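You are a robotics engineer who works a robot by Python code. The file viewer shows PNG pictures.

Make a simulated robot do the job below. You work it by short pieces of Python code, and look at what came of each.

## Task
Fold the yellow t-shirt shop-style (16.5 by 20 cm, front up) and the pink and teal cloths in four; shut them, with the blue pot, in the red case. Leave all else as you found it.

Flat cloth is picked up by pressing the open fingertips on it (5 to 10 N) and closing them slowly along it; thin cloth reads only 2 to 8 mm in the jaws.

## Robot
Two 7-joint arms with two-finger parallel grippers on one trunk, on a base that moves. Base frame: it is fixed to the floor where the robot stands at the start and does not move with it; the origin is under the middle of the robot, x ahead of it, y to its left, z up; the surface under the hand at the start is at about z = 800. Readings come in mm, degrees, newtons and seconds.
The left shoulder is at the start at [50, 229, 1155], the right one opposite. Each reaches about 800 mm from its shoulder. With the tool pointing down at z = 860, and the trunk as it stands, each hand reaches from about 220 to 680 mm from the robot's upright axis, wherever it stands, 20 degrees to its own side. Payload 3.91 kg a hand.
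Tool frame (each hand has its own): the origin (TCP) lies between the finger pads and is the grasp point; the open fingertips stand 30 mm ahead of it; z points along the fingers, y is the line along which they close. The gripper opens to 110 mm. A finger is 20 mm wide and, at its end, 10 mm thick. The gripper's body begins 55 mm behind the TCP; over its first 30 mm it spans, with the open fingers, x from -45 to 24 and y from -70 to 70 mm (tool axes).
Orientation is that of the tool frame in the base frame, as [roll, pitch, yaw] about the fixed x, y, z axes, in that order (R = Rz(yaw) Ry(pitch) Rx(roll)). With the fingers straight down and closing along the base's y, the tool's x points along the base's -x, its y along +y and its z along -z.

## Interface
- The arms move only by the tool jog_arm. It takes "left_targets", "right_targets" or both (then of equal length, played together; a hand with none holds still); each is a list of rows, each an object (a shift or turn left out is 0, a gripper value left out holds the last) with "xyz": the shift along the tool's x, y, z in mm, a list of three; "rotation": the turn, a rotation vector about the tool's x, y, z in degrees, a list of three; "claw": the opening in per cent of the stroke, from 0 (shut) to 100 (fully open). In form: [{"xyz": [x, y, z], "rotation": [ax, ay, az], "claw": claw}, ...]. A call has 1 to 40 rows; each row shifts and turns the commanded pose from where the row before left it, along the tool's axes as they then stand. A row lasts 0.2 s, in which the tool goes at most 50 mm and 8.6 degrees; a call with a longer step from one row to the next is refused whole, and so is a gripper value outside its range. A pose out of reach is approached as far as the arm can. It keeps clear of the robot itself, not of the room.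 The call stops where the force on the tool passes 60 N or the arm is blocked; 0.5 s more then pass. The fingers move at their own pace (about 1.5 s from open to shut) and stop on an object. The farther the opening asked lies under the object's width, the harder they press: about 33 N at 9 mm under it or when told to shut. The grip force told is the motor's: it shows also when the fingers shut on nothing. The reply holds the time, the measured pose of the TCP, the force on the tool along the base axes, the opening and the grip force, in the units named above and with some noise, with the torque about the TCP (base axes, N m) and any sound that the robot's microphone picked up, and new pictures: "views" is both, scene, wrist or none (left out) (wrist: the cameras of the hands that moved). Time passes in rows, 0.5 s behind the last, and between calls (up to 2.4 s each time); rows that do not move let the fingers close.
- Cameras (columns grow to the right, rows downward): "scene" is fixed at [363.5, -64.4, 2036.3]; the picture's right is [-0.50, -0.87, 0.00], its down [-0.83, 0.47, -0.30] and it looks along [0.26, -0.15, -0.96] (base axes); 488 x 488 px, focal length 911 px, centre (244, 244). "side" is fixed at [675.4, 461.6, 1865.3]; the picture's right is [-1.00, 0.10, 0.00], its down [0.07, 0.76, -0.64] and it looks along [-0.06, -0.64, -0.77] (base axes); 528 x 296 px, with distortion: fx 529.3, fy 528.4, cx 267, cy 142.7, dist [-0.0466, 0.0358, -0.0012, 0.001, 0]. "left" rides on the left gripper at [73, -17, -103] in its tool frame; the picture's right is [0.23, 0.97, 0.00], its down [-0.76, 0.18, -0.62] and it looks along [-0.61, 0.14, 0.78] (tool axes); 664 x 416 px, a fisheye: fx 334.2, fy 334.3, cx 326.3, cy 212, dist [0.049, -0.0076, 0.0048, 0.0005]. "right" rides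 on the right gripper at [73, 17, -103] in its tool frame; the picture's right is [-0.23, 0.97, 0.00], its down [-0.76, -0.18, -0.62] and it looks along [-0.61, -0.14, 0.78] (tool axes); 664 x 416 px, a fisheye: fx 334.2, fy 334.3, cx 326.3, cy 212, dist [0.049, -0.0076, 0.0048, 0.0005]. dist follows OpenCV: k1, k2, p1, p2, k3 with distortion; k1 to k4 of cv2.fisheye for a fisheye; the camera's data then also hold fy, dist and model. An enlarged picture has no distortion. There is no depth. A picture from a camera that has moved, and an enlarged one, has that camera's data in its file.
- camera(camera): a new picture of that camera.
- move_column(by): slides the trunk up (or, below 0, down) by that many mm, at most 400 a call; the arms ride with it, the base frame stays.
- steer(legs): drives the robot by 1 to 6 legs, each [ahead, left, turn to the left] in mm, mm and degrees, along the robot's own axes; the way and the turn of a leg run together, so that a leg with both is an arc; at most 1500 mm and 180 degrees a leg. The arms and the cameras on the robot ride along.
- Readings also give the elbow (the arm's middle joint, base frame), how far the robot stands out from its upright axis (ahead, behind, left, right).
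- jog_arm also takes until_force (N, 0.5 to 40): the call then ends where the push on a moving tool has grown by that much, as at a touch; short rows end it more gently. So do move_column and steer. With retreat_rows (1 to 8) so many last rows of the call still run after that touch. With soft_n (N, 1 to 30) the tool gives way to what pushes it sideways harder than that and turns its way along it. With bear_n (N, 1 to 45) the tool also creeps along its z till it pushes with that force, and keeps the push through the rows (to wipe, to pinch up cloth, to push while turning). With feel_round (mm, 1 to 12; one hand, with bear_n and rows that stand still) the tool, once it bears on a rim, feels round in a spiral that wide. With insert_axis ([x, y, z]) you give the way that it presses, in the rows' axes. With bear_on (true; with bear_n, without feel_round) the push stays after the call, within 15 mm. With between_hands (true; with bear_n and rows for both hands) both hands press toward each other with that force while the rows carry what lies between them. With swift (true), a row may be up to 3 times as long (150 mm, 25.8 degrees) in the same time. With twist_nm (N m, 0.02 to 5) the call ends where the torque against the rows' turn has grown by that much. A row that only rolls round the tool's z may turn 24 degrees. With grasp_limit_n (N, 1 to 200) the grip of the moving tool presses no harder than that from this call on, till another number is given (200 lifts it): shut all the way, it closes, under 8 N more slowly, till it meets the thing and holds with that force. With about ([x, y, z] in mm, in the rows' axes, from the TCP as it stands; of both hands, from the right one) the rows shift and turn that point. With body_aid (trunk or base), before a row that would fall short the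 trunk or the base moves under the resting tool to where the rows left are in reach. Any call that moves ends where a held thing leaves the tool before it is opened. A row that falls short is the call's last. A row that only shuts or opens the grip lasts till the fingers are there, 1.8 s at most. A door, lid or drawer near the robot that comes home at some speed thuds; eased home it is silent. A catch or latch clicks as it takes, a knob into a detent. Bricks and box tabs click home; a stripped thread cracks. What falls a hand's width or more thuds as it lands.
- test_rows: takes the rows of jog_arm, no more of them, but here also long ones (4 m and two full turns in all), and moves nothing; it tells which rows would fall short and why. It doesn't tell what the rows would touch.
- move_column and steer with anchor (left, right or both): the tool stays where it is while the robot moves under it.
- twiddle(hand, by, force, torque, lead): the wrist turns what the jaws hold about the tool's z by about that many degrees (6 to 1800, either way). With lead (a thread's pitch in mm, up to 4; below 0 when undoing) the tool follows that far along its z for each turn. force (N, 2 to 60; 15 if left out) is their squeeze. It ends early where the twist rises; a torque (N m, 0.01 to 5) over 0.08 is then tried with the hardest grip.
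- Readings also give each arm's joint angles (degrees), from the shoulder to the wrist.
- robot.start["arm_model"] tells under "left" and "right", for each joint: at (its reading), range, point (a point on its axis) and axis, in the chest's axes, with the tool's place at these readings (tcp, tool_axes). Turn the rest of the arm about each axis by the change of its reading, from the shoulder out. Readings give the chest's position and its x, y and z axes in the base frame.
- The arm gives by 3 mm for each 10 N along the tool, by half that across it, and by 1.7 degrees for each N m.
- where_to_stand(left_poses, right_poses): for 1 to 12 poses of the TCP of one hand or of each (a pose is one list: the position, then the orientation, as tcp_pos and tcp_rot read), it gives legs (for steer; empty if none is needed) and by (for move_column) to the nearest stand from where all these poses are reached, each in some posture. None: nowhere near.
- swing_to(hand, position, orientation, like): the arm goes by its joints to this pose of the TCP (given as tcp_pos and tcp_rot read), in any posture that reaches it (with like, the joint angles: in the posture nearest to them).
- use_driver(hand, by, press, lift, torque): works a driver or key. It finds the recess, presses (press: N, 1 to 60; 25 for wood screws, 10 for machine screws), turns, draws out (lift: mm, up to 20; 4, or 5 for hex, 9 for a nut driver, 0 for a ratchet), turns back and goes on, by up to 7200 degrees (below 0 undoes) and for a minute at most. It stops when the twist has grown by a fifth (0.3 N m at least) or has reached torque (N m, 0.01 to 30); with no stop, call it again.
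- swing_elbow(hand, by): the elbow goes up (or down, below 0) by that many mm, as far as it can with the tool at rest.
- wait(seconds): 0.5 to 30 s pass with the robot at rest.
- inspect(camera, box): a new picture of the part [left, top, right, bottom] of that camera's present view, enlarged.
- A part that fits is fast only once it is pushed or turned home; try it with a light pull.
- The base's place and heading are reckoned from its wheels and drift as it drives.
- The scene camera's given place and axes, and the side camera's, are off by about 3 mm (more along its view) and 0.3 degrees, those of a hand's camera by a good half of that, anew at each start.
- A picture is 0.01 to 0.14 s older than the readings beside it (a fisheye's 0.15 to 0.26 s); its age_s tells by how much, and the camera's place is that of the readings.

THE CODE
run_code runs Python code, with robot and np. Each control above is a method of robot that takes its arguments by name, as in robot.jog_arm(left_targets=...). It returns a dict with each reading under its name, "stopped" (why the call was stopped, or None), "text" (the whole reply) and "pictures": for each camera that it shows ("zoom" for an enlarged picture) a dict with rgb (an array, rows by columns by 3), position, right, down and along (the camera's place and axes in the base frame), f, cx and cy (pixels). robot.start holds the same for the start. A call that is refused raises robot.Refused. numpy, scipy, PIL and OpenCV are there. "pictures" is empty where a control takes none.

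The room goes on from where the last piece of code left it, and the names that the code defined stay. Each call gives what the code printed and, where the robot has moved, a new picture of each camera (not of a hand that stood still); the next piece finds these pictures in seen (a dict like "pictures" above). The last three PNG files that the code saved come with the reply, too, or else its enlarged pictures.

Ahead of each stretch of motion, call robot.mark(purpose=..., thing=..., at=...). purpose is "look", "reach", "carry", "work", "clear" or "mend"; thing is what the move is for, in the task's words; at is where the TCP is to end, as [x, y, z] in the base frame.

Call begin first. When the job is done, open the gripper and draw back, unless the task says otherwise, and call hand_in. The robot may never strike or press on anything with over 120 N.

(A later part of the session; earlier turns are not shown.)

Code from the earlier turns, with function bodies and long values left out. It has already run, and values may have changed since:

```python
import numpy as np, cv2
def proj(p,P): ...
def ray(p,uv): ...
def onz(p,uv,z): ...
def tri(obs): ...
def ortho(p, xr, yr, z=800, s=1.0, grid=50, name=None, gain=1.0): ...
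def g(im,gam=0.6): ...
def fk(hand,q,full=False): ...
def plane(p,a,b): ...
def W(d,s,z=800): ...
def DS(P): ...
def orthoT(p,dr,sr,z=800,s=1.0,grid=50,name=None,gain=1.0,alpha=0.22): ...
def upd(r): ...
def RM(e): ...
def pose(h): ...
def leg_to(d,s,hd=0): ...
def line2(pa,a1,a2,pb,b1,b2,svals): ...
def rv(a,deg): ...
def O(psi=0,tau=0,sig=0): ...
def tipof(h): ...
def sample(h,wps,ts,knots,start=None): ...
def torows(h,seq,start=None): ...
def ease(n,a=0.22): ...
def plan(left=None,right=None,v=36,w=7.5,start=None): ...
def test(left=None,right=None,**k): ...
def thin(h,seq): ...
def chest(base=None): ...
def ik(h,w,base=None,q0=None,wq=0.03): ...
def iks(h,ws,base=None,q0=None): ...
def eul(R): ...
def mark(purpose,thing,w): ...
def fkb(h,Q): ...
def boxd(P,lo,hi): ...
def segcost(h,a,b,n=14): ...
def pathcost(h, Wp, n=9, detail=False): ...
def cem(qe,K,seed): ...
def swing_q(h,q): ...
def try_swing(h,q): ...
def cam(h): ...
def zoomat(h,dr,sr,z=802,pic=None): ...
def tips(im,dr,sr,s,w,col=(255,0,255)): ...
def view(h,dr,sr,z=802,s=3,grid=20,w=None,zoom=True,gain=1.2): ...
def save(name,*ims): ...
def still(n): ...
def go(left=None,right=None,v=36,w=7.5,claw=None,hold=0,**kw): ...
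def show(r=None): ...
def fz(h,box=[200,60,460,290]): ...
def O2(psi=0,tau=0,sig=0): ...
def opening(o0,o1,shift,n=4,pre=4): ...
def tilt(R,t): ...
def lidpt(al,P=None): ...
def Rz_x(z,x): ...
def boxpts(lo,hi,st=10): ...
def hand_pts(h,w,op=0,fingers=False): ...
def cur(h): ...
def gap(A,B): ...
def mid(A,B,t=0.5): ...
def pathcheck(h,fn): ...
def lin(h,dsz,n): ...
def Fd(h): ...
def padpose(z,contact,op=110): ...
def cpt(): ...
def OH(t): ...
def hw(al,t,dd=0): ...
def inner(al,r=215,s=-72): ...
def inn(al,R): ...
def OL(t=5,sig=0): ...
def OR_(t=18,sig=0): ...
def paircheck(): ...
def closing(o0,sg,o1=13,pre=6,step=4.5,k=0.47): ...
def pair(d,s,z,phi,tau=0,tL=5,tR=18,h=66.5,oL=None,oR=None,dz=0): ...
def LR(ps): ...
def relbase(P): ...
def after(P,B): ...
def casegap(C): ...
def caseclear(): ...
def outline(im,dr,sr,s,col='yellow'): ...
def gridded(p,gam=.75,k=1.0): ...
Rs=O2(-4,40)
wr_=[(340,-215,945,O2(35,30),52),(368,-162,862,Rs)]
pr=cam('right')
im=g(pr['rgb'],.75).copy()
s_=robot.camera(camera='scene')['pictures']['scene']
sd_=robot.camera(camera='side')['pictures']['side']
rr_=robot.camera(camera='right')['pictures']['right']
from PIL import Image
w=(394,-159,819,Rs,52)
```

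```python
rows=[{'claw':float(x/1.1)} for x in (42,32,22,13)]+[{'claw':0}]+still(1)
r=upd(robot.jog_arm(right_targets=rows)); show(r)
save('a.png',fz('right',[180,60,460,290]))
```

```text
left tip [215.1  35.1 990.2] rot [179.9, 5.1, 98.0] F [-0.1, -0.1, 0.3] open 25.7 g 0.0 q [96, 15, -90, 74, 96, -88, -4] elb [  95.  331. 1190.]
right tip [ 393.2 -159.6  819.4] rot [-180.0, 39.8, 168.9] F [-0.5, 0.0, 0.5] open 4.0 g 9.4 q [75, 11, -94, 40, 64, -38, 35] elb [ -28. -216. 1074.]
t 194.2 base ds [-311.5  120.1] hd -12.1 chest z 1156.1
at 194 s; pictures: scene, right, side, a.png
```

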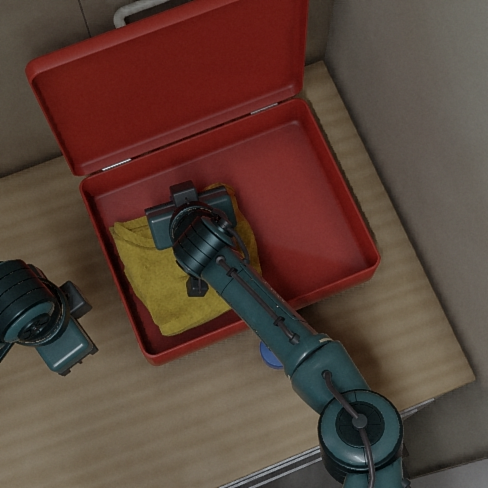

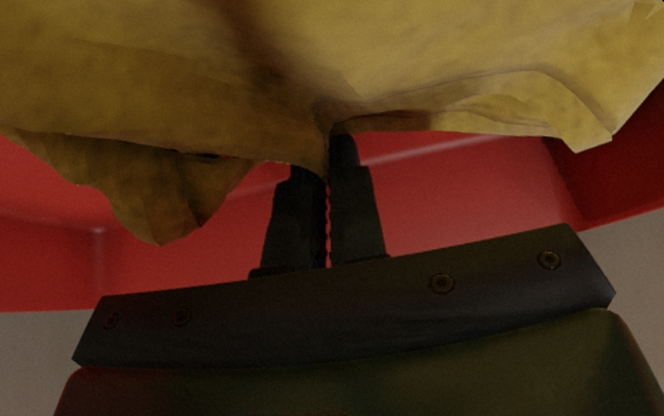

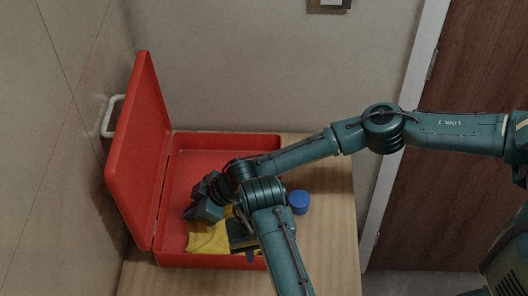

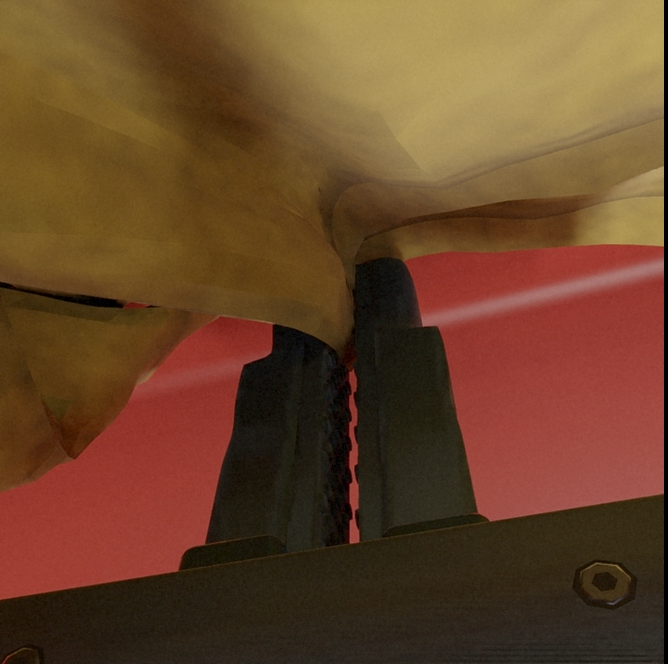

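```python
w=(390,-182,868,O2(-6,41))
r=test(right=[w]); print(caseclear())
r=go(right=[(390,-164,846,None),w],v=14,hold=1)
im=view('scene',(160,470),(-390,-10),820,2.5); save('a.png',im)
save('b.png',view('side',(160,470),(-390,-10),820,2.5))
```

```text
2 rows: every row is in reach
[ 40.  46.  67. 139.  53.]
left tip [215.1  35.1 990.2] rot [179.9, 5.1, 98.0] F [-0.2, -0.1, 0.3] open 25.7 g 0.0 q [96, 15, -90, 74, 96, -88, -4] elb [  95.  331. 1190.]
right tip [ 390.3 -181.8  868.2] rot [179.9, 40.9, 166.7] F [-0.7, 0.6, 0.1] open 4.0 g 8.6 q [79, 18, -93, 49, 61, -43, 39] elb [ -35. -248. 1097.]
t 195.6 base ds [-311.5  120.1] hd -12.1 chest z 1156.1
at 196 s; pictures: scene, right, side, a.png, b.png
```

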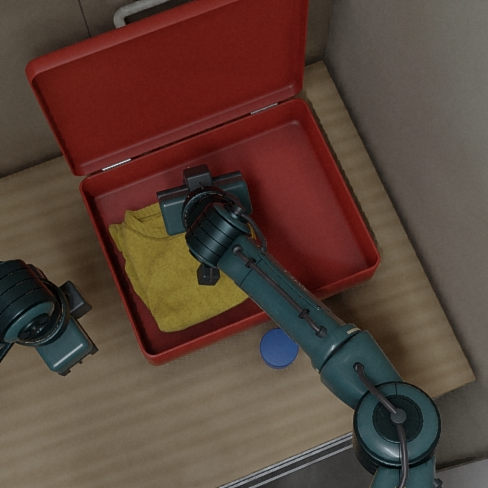

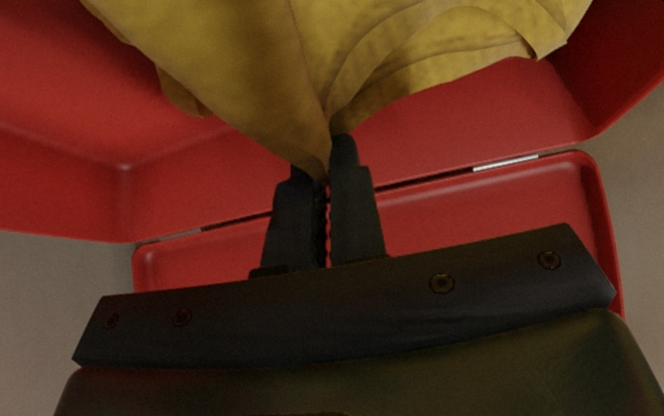

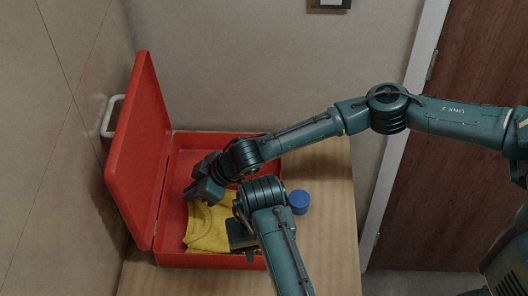

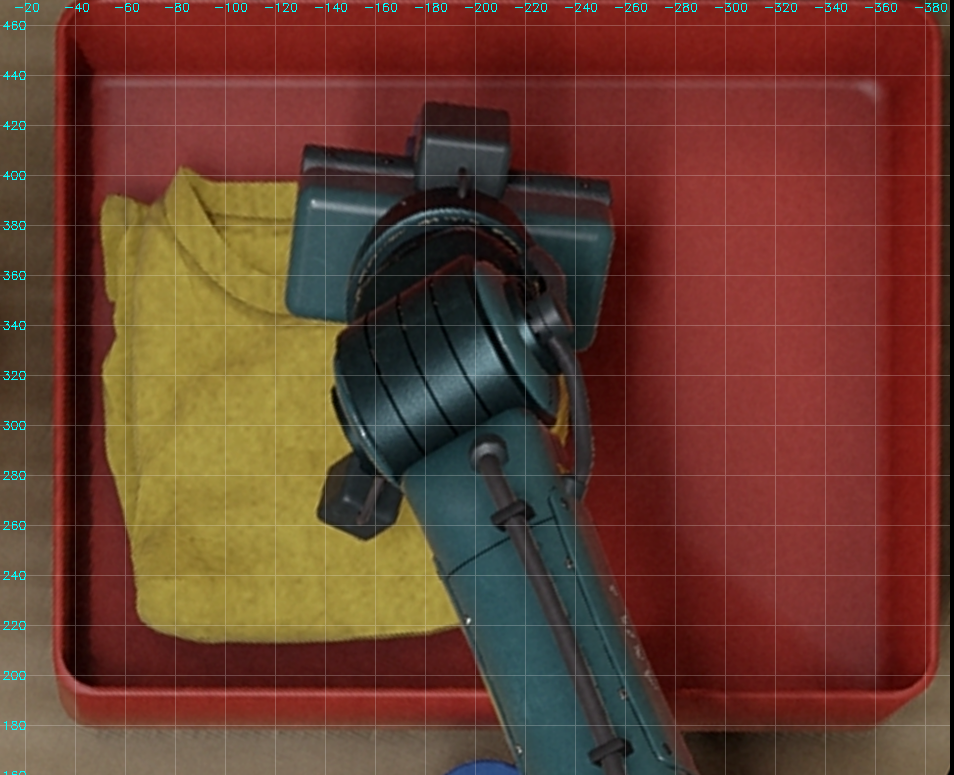

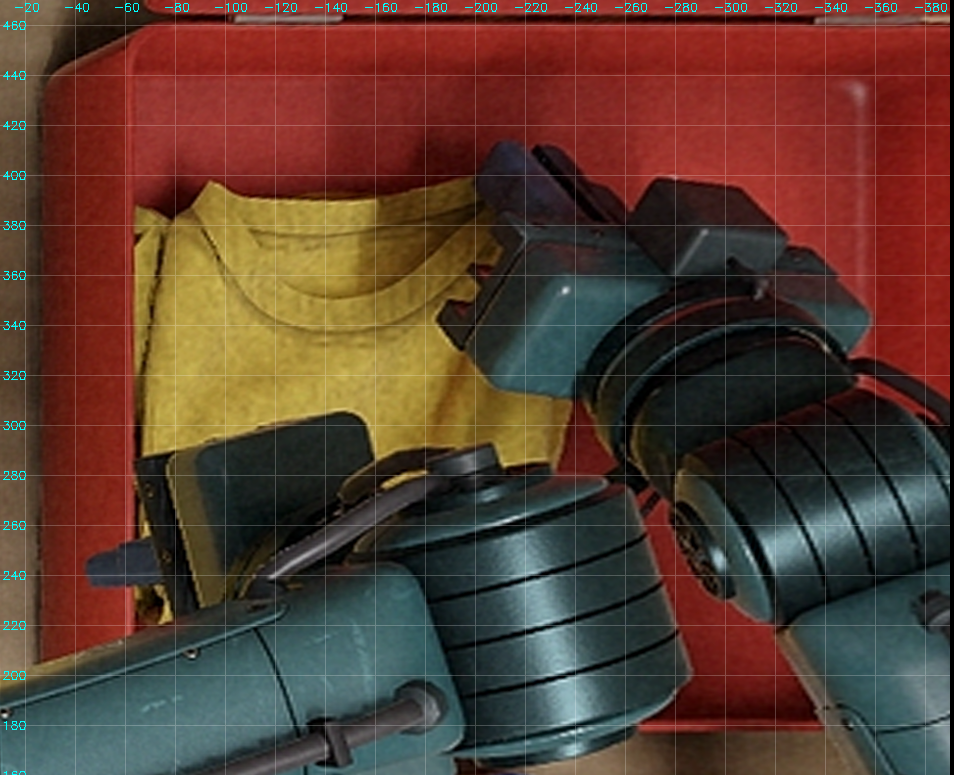

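```python
w=(400,-212,842,O2(-10,43))
r=test(right=[w]); print(caseclear())
r=go(right=[(396,-203,860,None),w],v=14,hold=1)
im=view('scene',(160,470),(-390,-10),820,2.5); save('a.png',im)
save('b.png',view('side',(160,470),(-390,-10),820,2.5))
```

```text
2 rows: every row is in reach
[ 40.  36.  91. 109.  48.]
left tip [215.2  35.  990.2] rot [179.9, 5.1, 98.0] F [-0.3, -0.1, 0.3] open 25.7 g 0.0 q [96, 15, -90, 74, 96, -88, -4] elb [  95.  331. 1190.]
right tip [ 400.2 -212.   842.2] rot [179.9, 43.1, 163.0] F [-0.7, 0.5, 0.2] open 4.0 g 8.8 q [76, 15, -93, 40, 59, -38, 39] elb [ -34. -237. 1080.]
t 196.9 base ds [-311.5  120.1] hd -12.1 chest z 1156.1
at 198 s; pictures: scene, right, side, a.png, b.png
```

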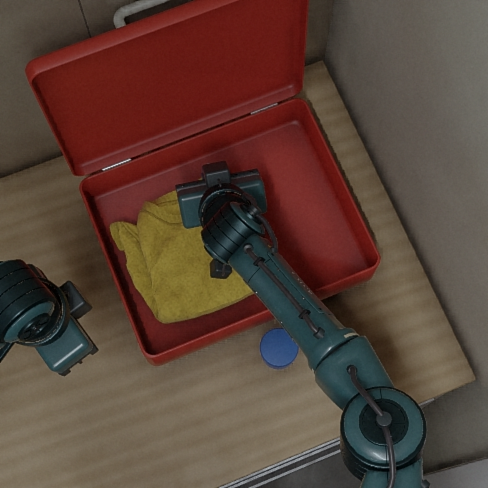

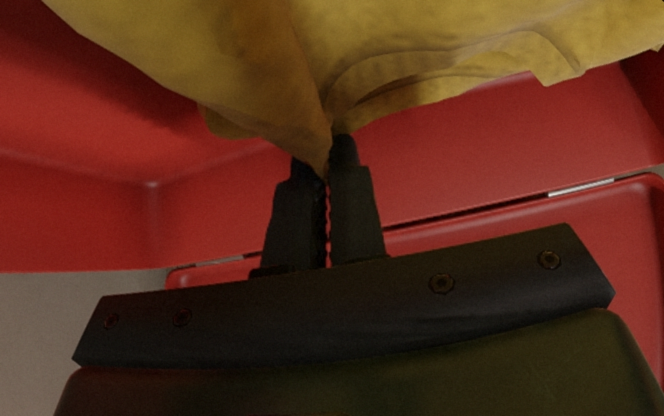

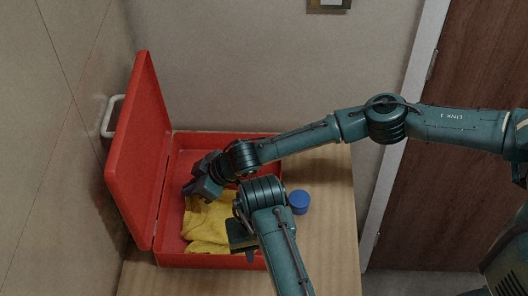

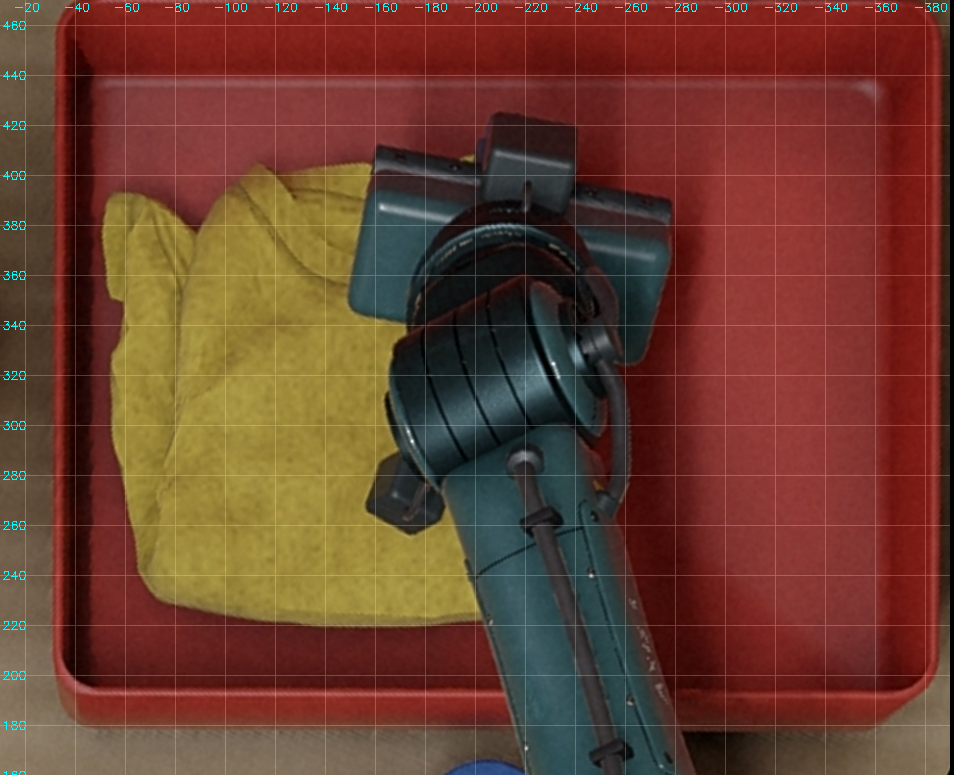

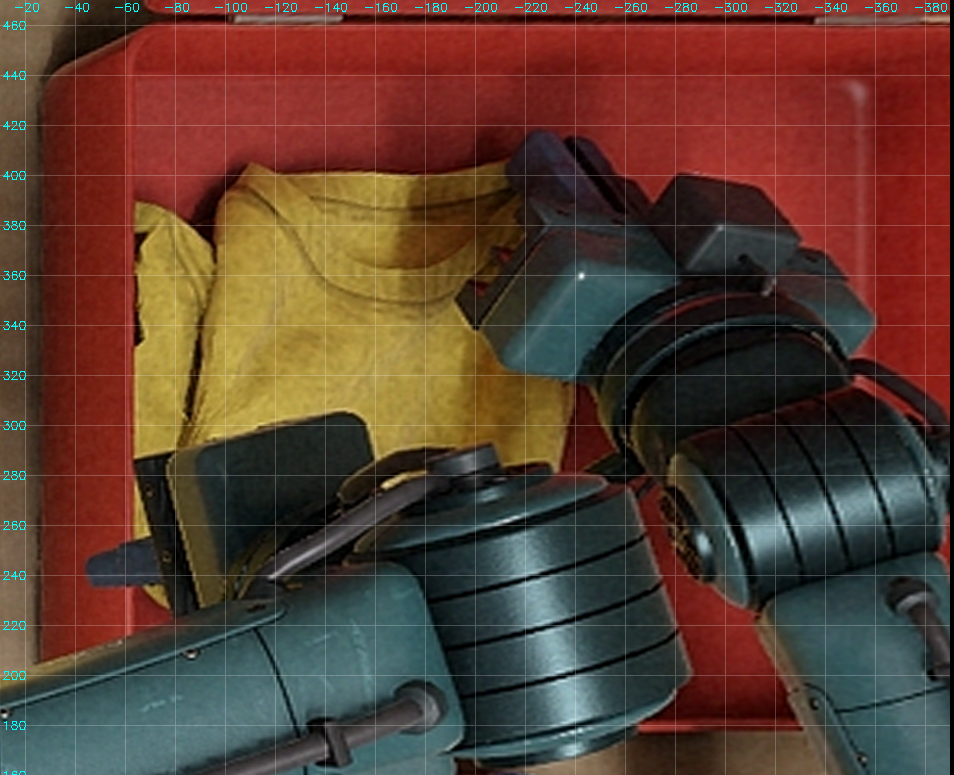

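```python
w=(401,-203,834,O2(-10,43))
r=go(right=[w],v=10)
rows=opening(4,34,0,n=3,pre=0)+still(2)
r=upd(robot.jog_arm(right_targets=rows)); show(r)
w2=(340,-290,925,O2(-30,30),40)
ws=[(392,-204,858,None),w2]
r=test(right=ws); print(caseclear()); iks('right',ws[1:])
save('a.png',fz('right',[120,0,540,290]))
```

```text
left tip [215.1  35.1 990.2] rot [179.9, 5.1, 98.0] F [-0.3, -0.1, 0.1] open 25.7 g 0.0 q [96, 15, -90, 74, 96, -88, -4] elb [  95.  331. 1190.]
right tip [ 400.8 -202.7  833.1] rot [179.9, 43.1, 163.1] F [-0.5, 0.0, 0.2] open 4.0 g 8.6 q [75, 14, -93, 39, 58, -37, 40] elb [ -32. -228. 1075.]
t 198.4 base ds [-311.5  120.1] hd -12.1 chest z 1156.1
left tip [215.1  35.1 990.2] rot [179.9, 5.1, 98.0] F [-0.4, 0.0, 0.2] open 25.7 g 0.1 q [96, 15, -90, 74, 96, -88, -4] elb [  95.  331. 1190.]
right tip [ 400.7 -202.8  833.8] rot [-179.5, 42.9, 163.5] F [-0.4, 0.3, 0.1] open 34.0 g 0.1 q [75, 14, -93, 39, 58, -38, 40] elb [ -31. -229. 1076.]
t 200.2 base ds [-311.5  120.1] hd -12.1 chest z 1156.1
6 rows: every row is in reach
[40. 37. 92. 73. 47.]
right [ 340 -290  925] err 5.7 [101, -20, 127, 52, 67, 42, 169] elb [  -3.  -86. 1201.]
at 200 s; pictures: scene, right, side, a.png
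```

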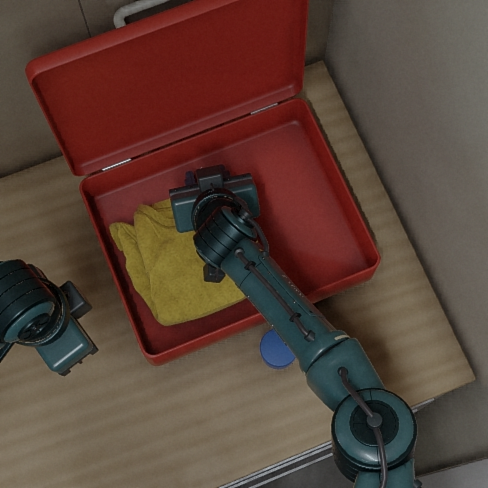

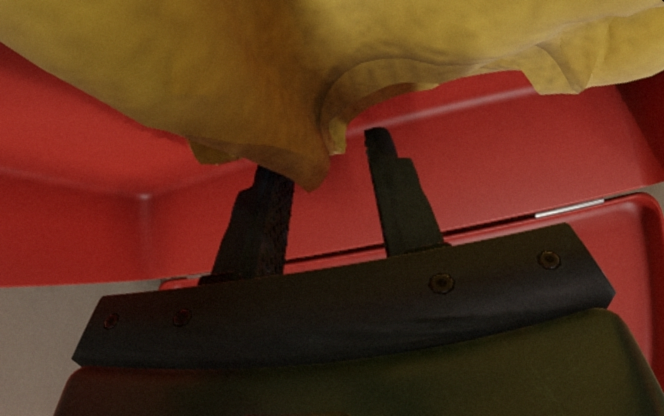

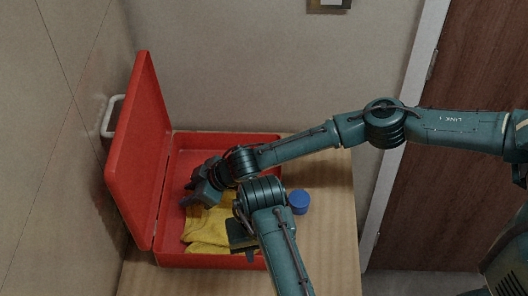

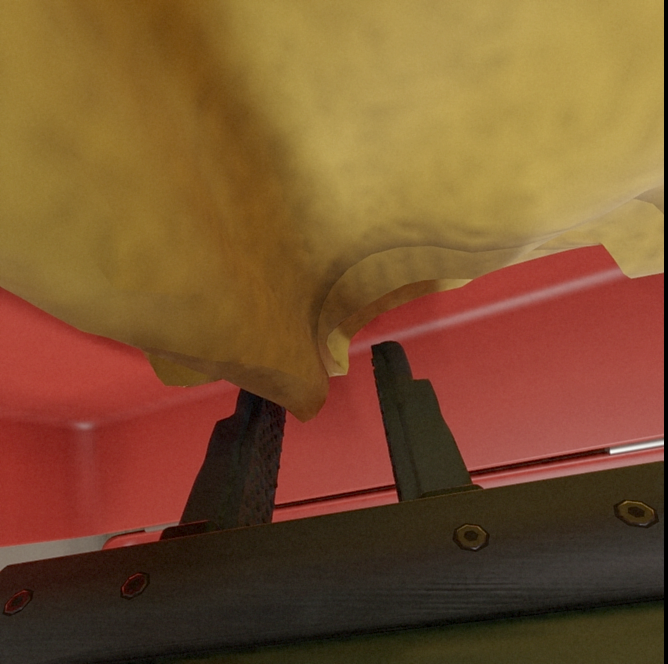

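```python
w2=(345,-305,905,O2(-14,34),40)
ws=[(408,-208,866,None),w2]
r=test(right=ws); print(caseclear()); iks('right',ws[1:])
mark('clear','yellow t-shirt',w2)
r=go(right=ws,v=24)
im=view('scene',(160,470),(-390,-10),820,2.5); 
im0=orthoT(view.last,(160,470),(-390,-10),820,2.5,0,None,1.2) if False else im
save('a.png',outline(im,None,None,2.5))
save('b.png',view('side',(160,470),(-390,-10),820,2.5))
```

```text
6 rows: every row is in reach
[48. 27. 93. 44. 32.]
right [ 345 -305  905] err 0.1 [92, -20, 110, 53, 99, 47, 140] elb [   0.  -89. 1158.]
left tip [215.1  35.2 990.4] rot [179.9, 5.1, 98.0] F [-0.4, -0.1, 0.1] open 25.7 g 0.1 q [96, 15, -90, 74, 96, -88, -4] elb [  94.  331. 1189.]
right tip [ 344.7 -305.4  904.8] rot [179.6, 34.3, 158.6] F [-0.2, 0.4, -0.1] open 40.3 g 0.0 q [84, 31, -92, 54, 72, -52, 32] elb [ -72. -312. 1125.]
t 202.5 base ds [-311.5  120.1] hd -12.1 chest z 1154.8
rect [194. 193.] angle 87.9 fill 0.81
at 202 s; pictures: scene, right, side, a.png, b.png
```

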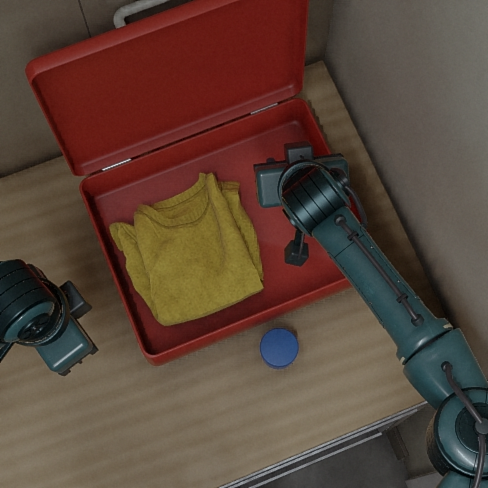

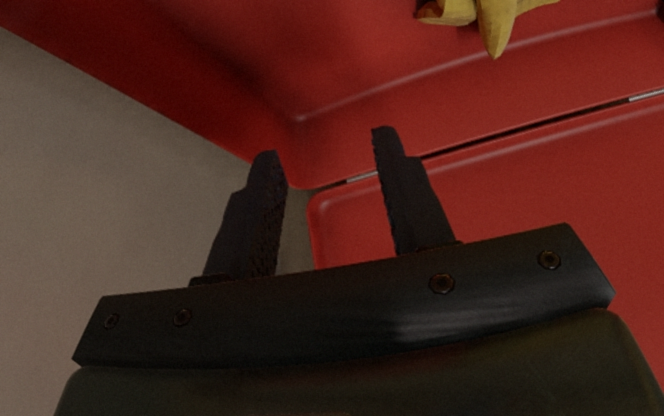

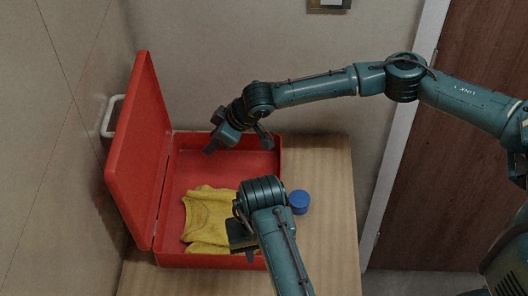

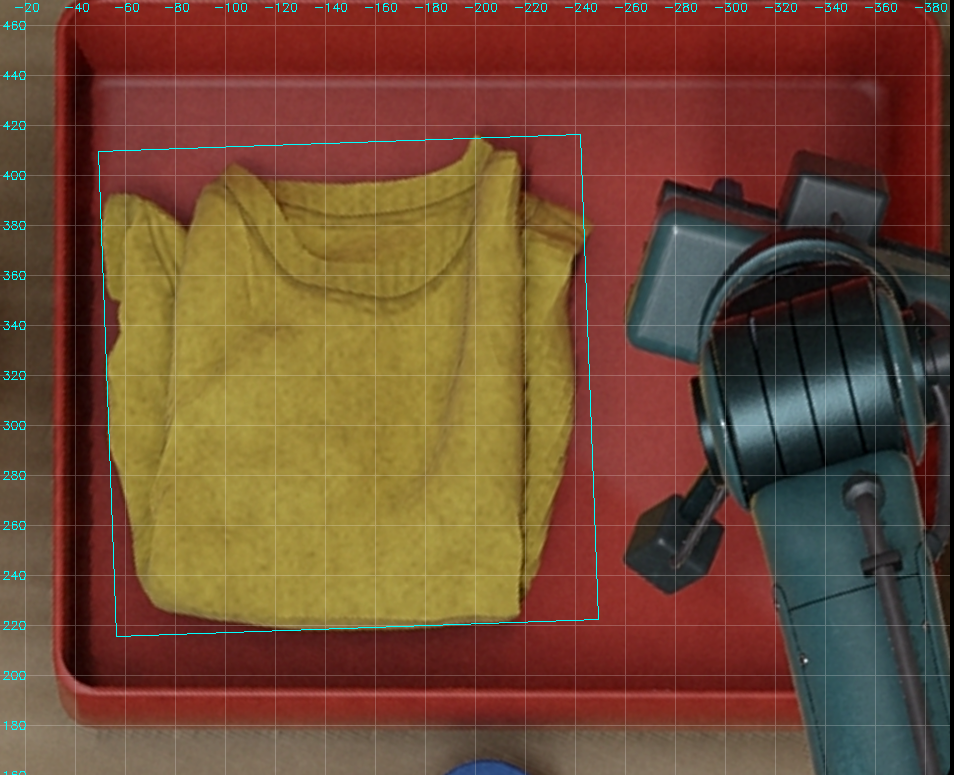

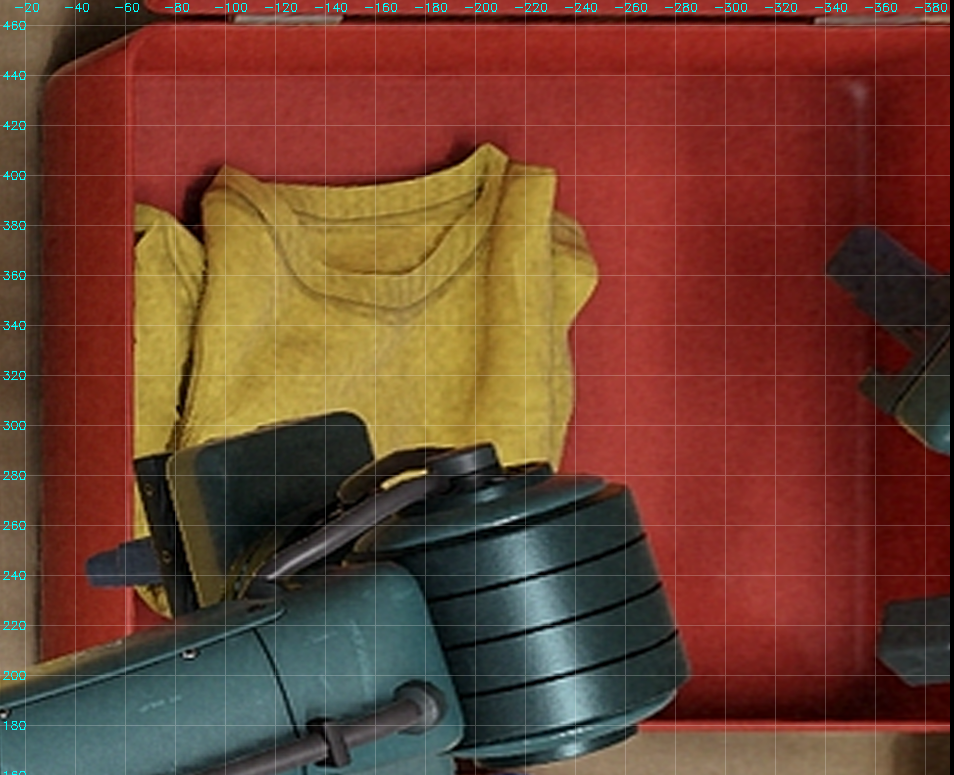

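```python
Rp=O2(-3,21)
w=(322,-158,842,Rp,70)
ws=[(330,-215,885,O2(-6,26),60),w]
r=test(right=ws); print(caseclear())
print(casegap(hand_pts('right',(322,-124,808,Rp),70,True)))
print(gap(hand_pts('right',(322,-124,808,Rp),70,True),hand_pts('left',cur('left'),26,True)) if 'gap' in globals() else '')
mark('work','yellow t-shirt',(322,-126,812,Rp))
r=go(right=ws,v=26)
r=upd(robot.jog_arm(right_targets=lin('right',(0,0,-14),3)+still(8),bear_n=4)); show(r)
save('a.png',view('scene',(160,470),(-390,-10),820,2.5))
```

```text
6 rows: every row is in reach
[51. 96. 68. 54. 94.]
[np.float64(16.86075835762017), np.float64(112.21720018689302), np.float64(21.412408717888834), np.float64(184.0733336882821), np.float64(119.59598099772586)]
80.17013956944444
left tip [215.1  35.  990.2] rot [179.9, 5.1, 98.0] F [-0.4, -0.1, 0.4] open 25.7 g 0.0 q [96, 15, -90, 74, 96, -88, -4] elb [  95.  331. 1190.]
right tip [ 321.3 -158.2  841.7] rot [-179.8, 20.9, 169.8] F [-0.2, -0.1, 0.1] open 70.3 g 0.1 q [80, 18, -93, 53, 76, -61, 30] elb [ -36. -251. 1104.]
t 204.5 base ds [-311.5  120.1] hd -12.1 chest z 1156.9
left tip [214.9  35.2 990.4] rot [179.9, 5.1, 98.0] F [-0.4, -0.2, 0.4] open 25.7 g 0.0 q [96, 15, -90, 74, 96, -88, -4] elb [  95.  331. 1190.]
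right tip [ 323.4 -158.6  821.1] rot [-179.8, 21.0, 169.8] F [-0.6, 0.8, 2.8] open 70.3 g 0.0 q [78, 17, -93, 49, 75, -59, 29] elb [ -34. -243. 1092.]
t 206.8 base ds [-311.5  120.1] hd -12.1 chest z 1156.9
at 207 s; pictures: scene, right, side, a.png
```

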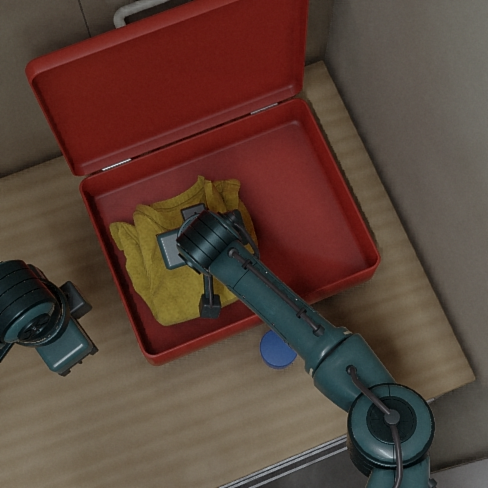

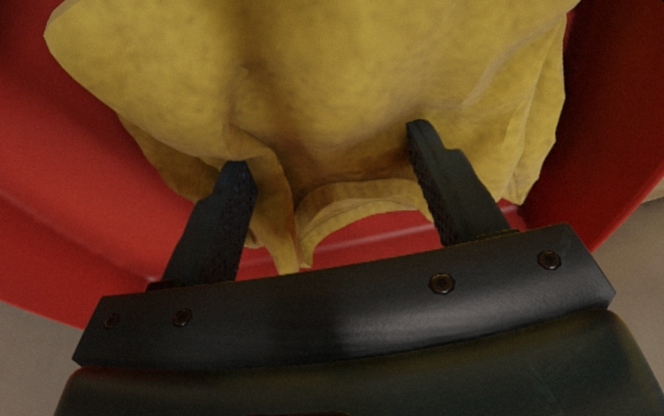

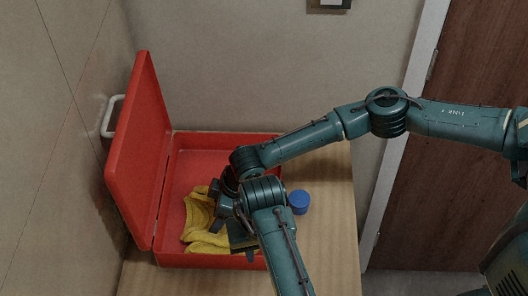

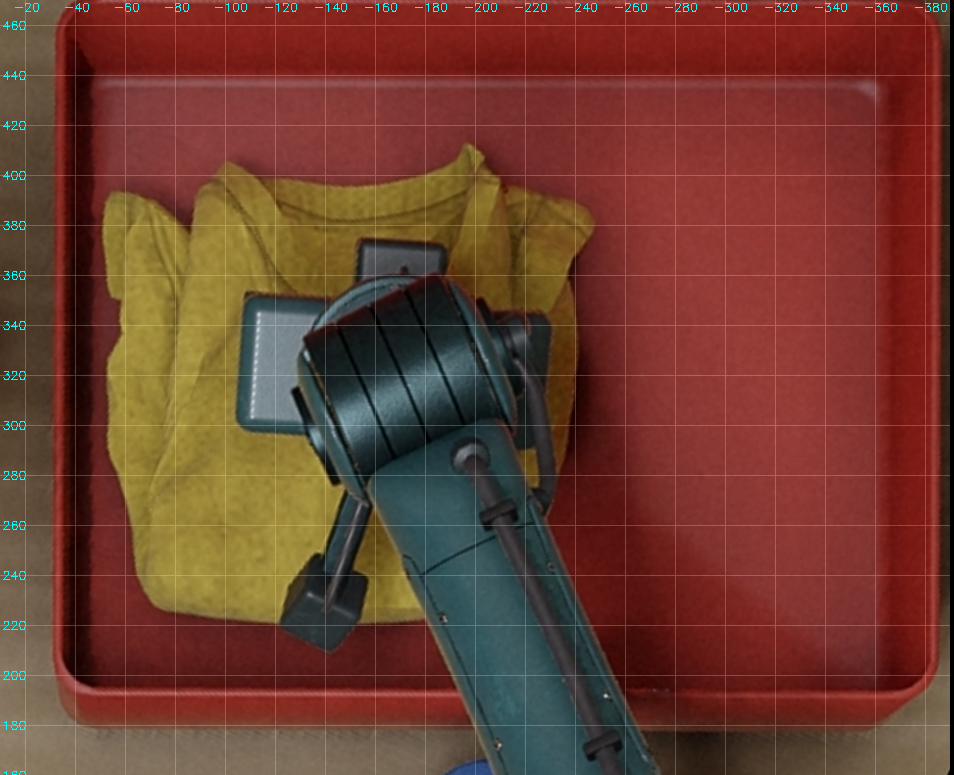

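```python
r=upd(robot.jog_arm(right_targets=lin('right',(0,30,0),6)+still(1),bear_n=3.5)); show(r)
save('a.png',view('scene',(160,470),(-390,-10),820,2.5))
```

```text
left tip [214.9  35.1 990.4] rot [179.9, 5.1, 98.0] F [-0.3, -0.2, 0.5] open 25.7 g 0.0 q [96, 15, -90, 74, 96, -88, -4] elb [  95.  331. 1190.]
right tip [ 324.  -128.4  819.2] rot [-179.7, 21.0, 169.9] F [0.1, -1.1, 3.4] open 70.3 g 0.0 q [78, 14, -93, 50, 73, -60, 32] elb [ -29. -228. 1090.]
t 211.2 base ds [-311.5  120.1] hd -12.1 chest z 1156.9
at 211 s; pictures: scene, right, side, a.png
```

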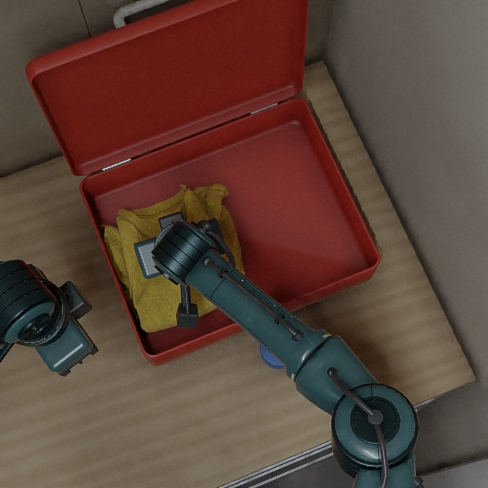

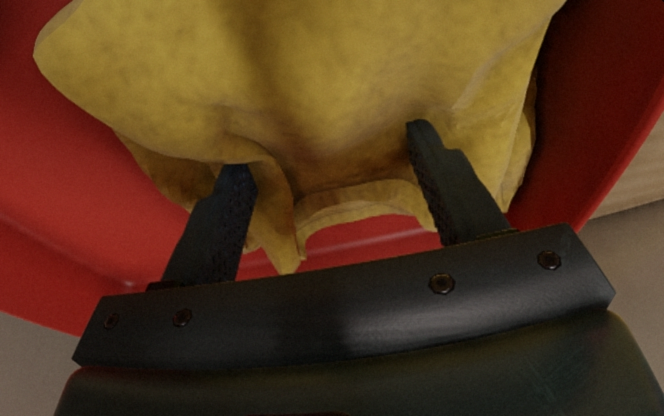

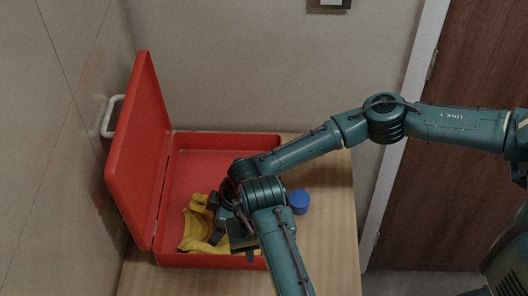

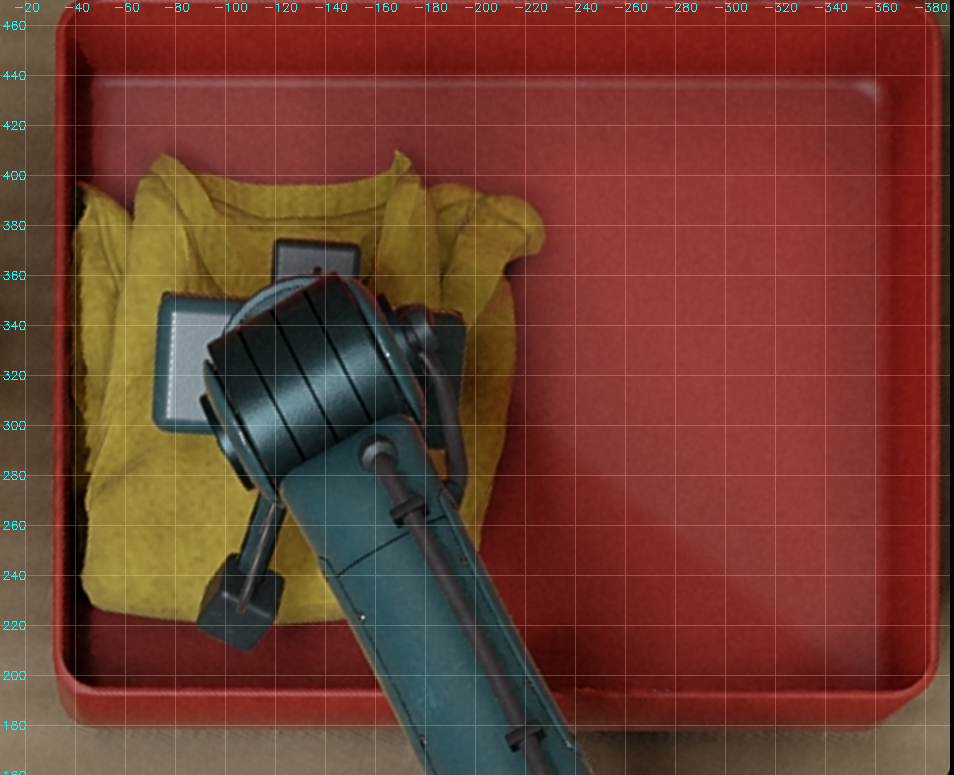

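```python
r=upd(robot.jog_arm(right_targets=lin('right',(0,9,0),2)+still(1),bear_n=3.5)); show(r)
t=tipof('right')
w2=(385,-275,880,O2(8,30),30)
ws=[(t[0]-8,t[1],t[2]+40,None),(345,-200,895,O2(2,26),50),w2]
r=test(right=ws); print(caseclear())
mark('reach','yellow t-shirt',w2)
r=go(right=ws,v=26,hold=1)
save('a.png',outline(view('scene',(160,470),(-390,-10),820,2.5),None,None,2.5))
save('b.png',fz('right',[240,0,560,200]))
```

```text
left tip [214.8  35.1 990.5] rot [179.9, 5.1, 98.0] F [-0.3, -0.2, 0.4] open 25.7 g 0.0 q [96, 15, -90, 74, 96, -88, -4] elb [  95.  331. 1190.]
right tip [ 324.5 -120.1  818.6] rot [-179.6, 21.0, 169.9] F [-0.2, -1.1, 3.5] open 70.3 g 0.1 q [78, 13, -93, 49, 73, -60, 33] elb [ -26. -223. 1090.]
t 214.8 base ds [-311.5  120.1] hd -12.1 chest z 1156.9
8 rows: right hand would fall short: row 8 (row 8: joint 4 at its end (1 is at the shoulder); short by 13.0 mm and 1.0 degrees; no clear posture reaches the last pose from here; it does with the base 100.0 mm ahead and 0.0 to the left; it does with the tool turned by [-18.0, -22.0, -11.0] degrees about the base axes; with body_aid the robot looks for a place from which the rows are in reach)
[39. 50. 28. 66. 55.]
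left tip [215.   34.9 990.3] rot [179.9, 5.1, 97.9] F [-0.3, -0.2, 0.1] open 25.7 g 0.1 q [96, 15, -90, 74, 96, -88, -4] elb [  95.  331. 1190.]
right tip [ 379.4 -263.3  882.2] rot [179.3, 29.3, -179.7] F [-0.3, 0.2, 0.1] open 29.7 g 0.0 q [82, 6, -79, 5, 92, -56, -25] elb [ -12. -192. 1116.]
t 217.4 base ds [-311.5  120.1] hd -12.1 chest z 1156.7
right hand out of reach, approached as far as the arm can: row 10 (row 10: the arm is stretched; short by 7.0 mm and 0.0 degrees)
rect [182. 192.] angle 0.9 fill 0.83
at 217 s; pictures: scene, right, side, a.png, b.png
```

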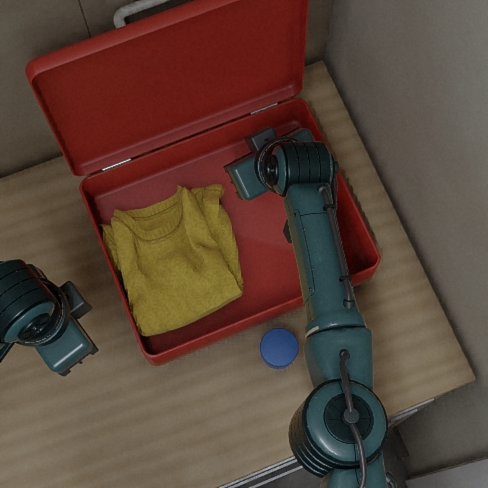

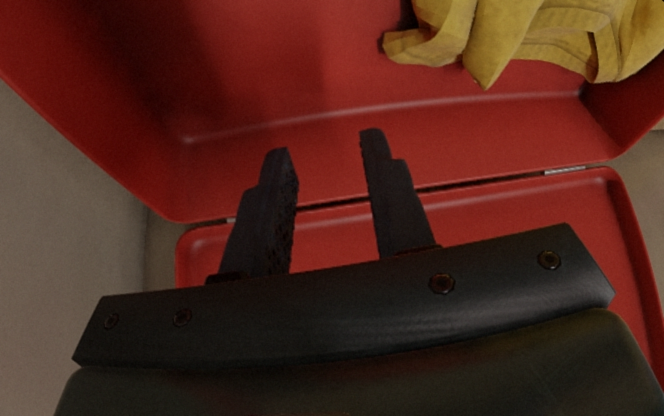

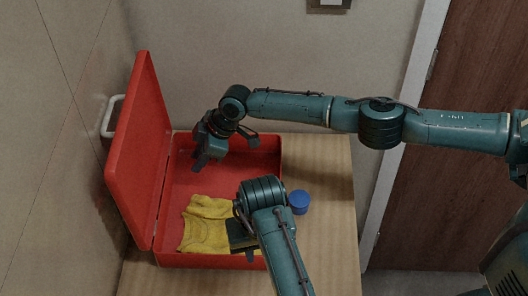

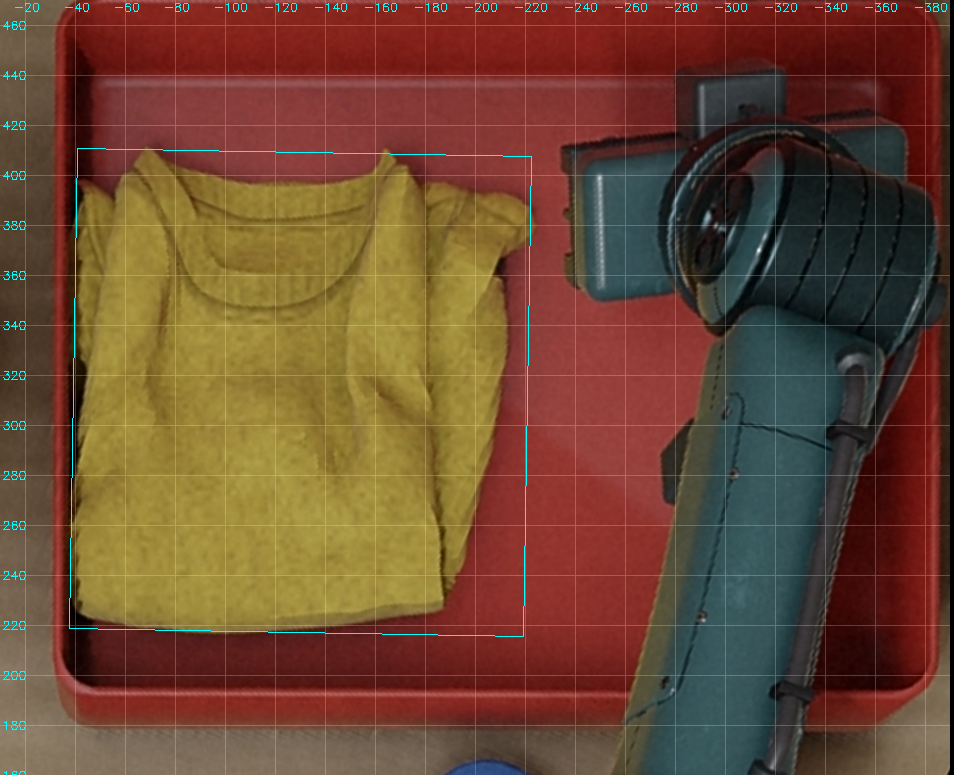

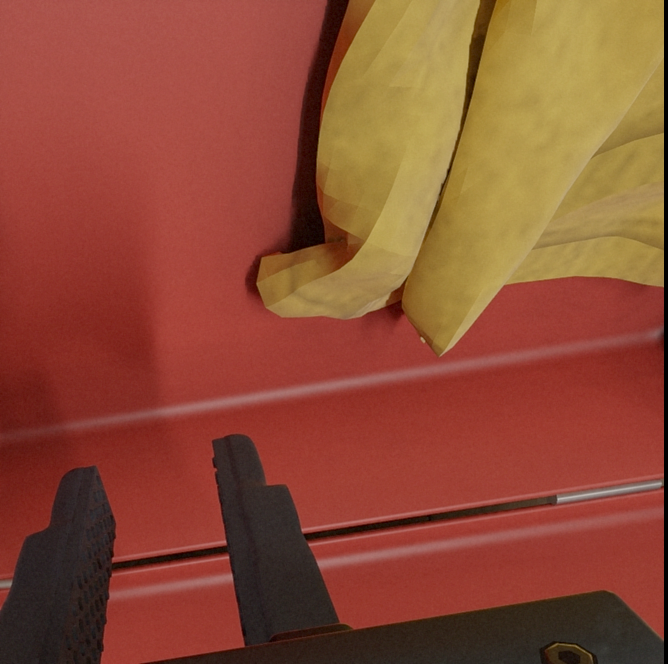

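```python
save('a.png',view('right',(330,430),(-270,-140),810,5,10))
Rs=O2(-8,42)
ws=[(374,-250,850,Rs,0),(376,-244,812.5,Rs,0),(368,-186,812.5,Rs,0)]
r=test(right=ws); print(caseclear())
```

```text
7 rows: every row is in reach
[ 1. 59. 73. 69. 63.]
at 217 s; pictures: scene, side, a.png
```

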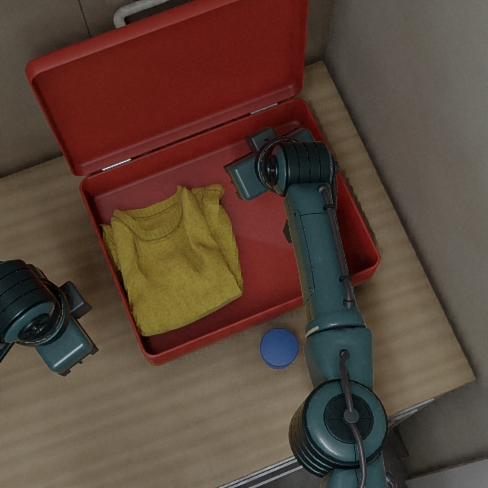

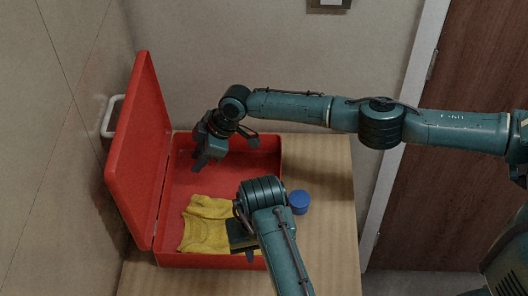

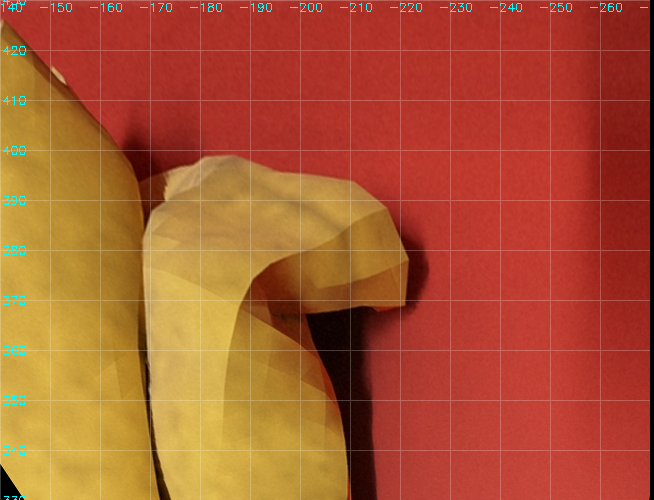

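```python
Rs=O2(-13,40)
ws=[(378,-250,850,Rs,0),(383,-240,812.5,Rs,0)]
ws2=[(381,-188,812.5,Rs,0)]
r=test(right=ws+ws2); print(caseclear())
if 'every row' in r['text']:
    mark('work','yellow t-shirt',ws2[0])
    r=go(right=ws,v=16)
    r=go(right=ws2,v=9,hold=1)
    save('a.png',view('scene',(160,470),(-390,-10),820,2.5))
```

```text
8 rows: every row is in reach
[19. 50. 69. 76. 62.]
left tip [215.   34.9 990.2] rot [179.9, 5.1, 97.9] F [-0.1, -0.2, 0.2] open 25.7 g 0.1 q [96, 15, -90, 74, 96, -88, -4] elb [  95.  331. 1190.]
right tip [ 383.7 -241.   813.8] rot [180.0, 40.2, 160.0] F [-0.3, -0.3, 2.6] open 0.0 g 23.1 q [74, 17, -94, 38, 62, -38, 39] elb [ -40. -243. 1072.]
t 219.1 base ds [-311.5  120.1] hd -12.1 chest z 1156.6
left tip [214.6  35.  990.4] rot [179.8, 5.1, 98.0] F [0.0, -0.3, 0.2] open 25.7 g 0.0 q [96, 15, -90, 74, 96, -88, -4] elb [  95.  331. 1190.]
right tip [ 380.8 -190.2  813.7] rot [-179.2, 40.1, 160.1] F [-1.8, -3.9, 6.3] open 0.0 g 23.2 q [74, 14, -95, 43, 54, -42, 50] elb [ -33. -229. 1072.]
t 221.2 base ds [-311.5  120.1] hd -12.1 chest z 1156.7
at 221 s; pictures: scene, right, side, a.png
```

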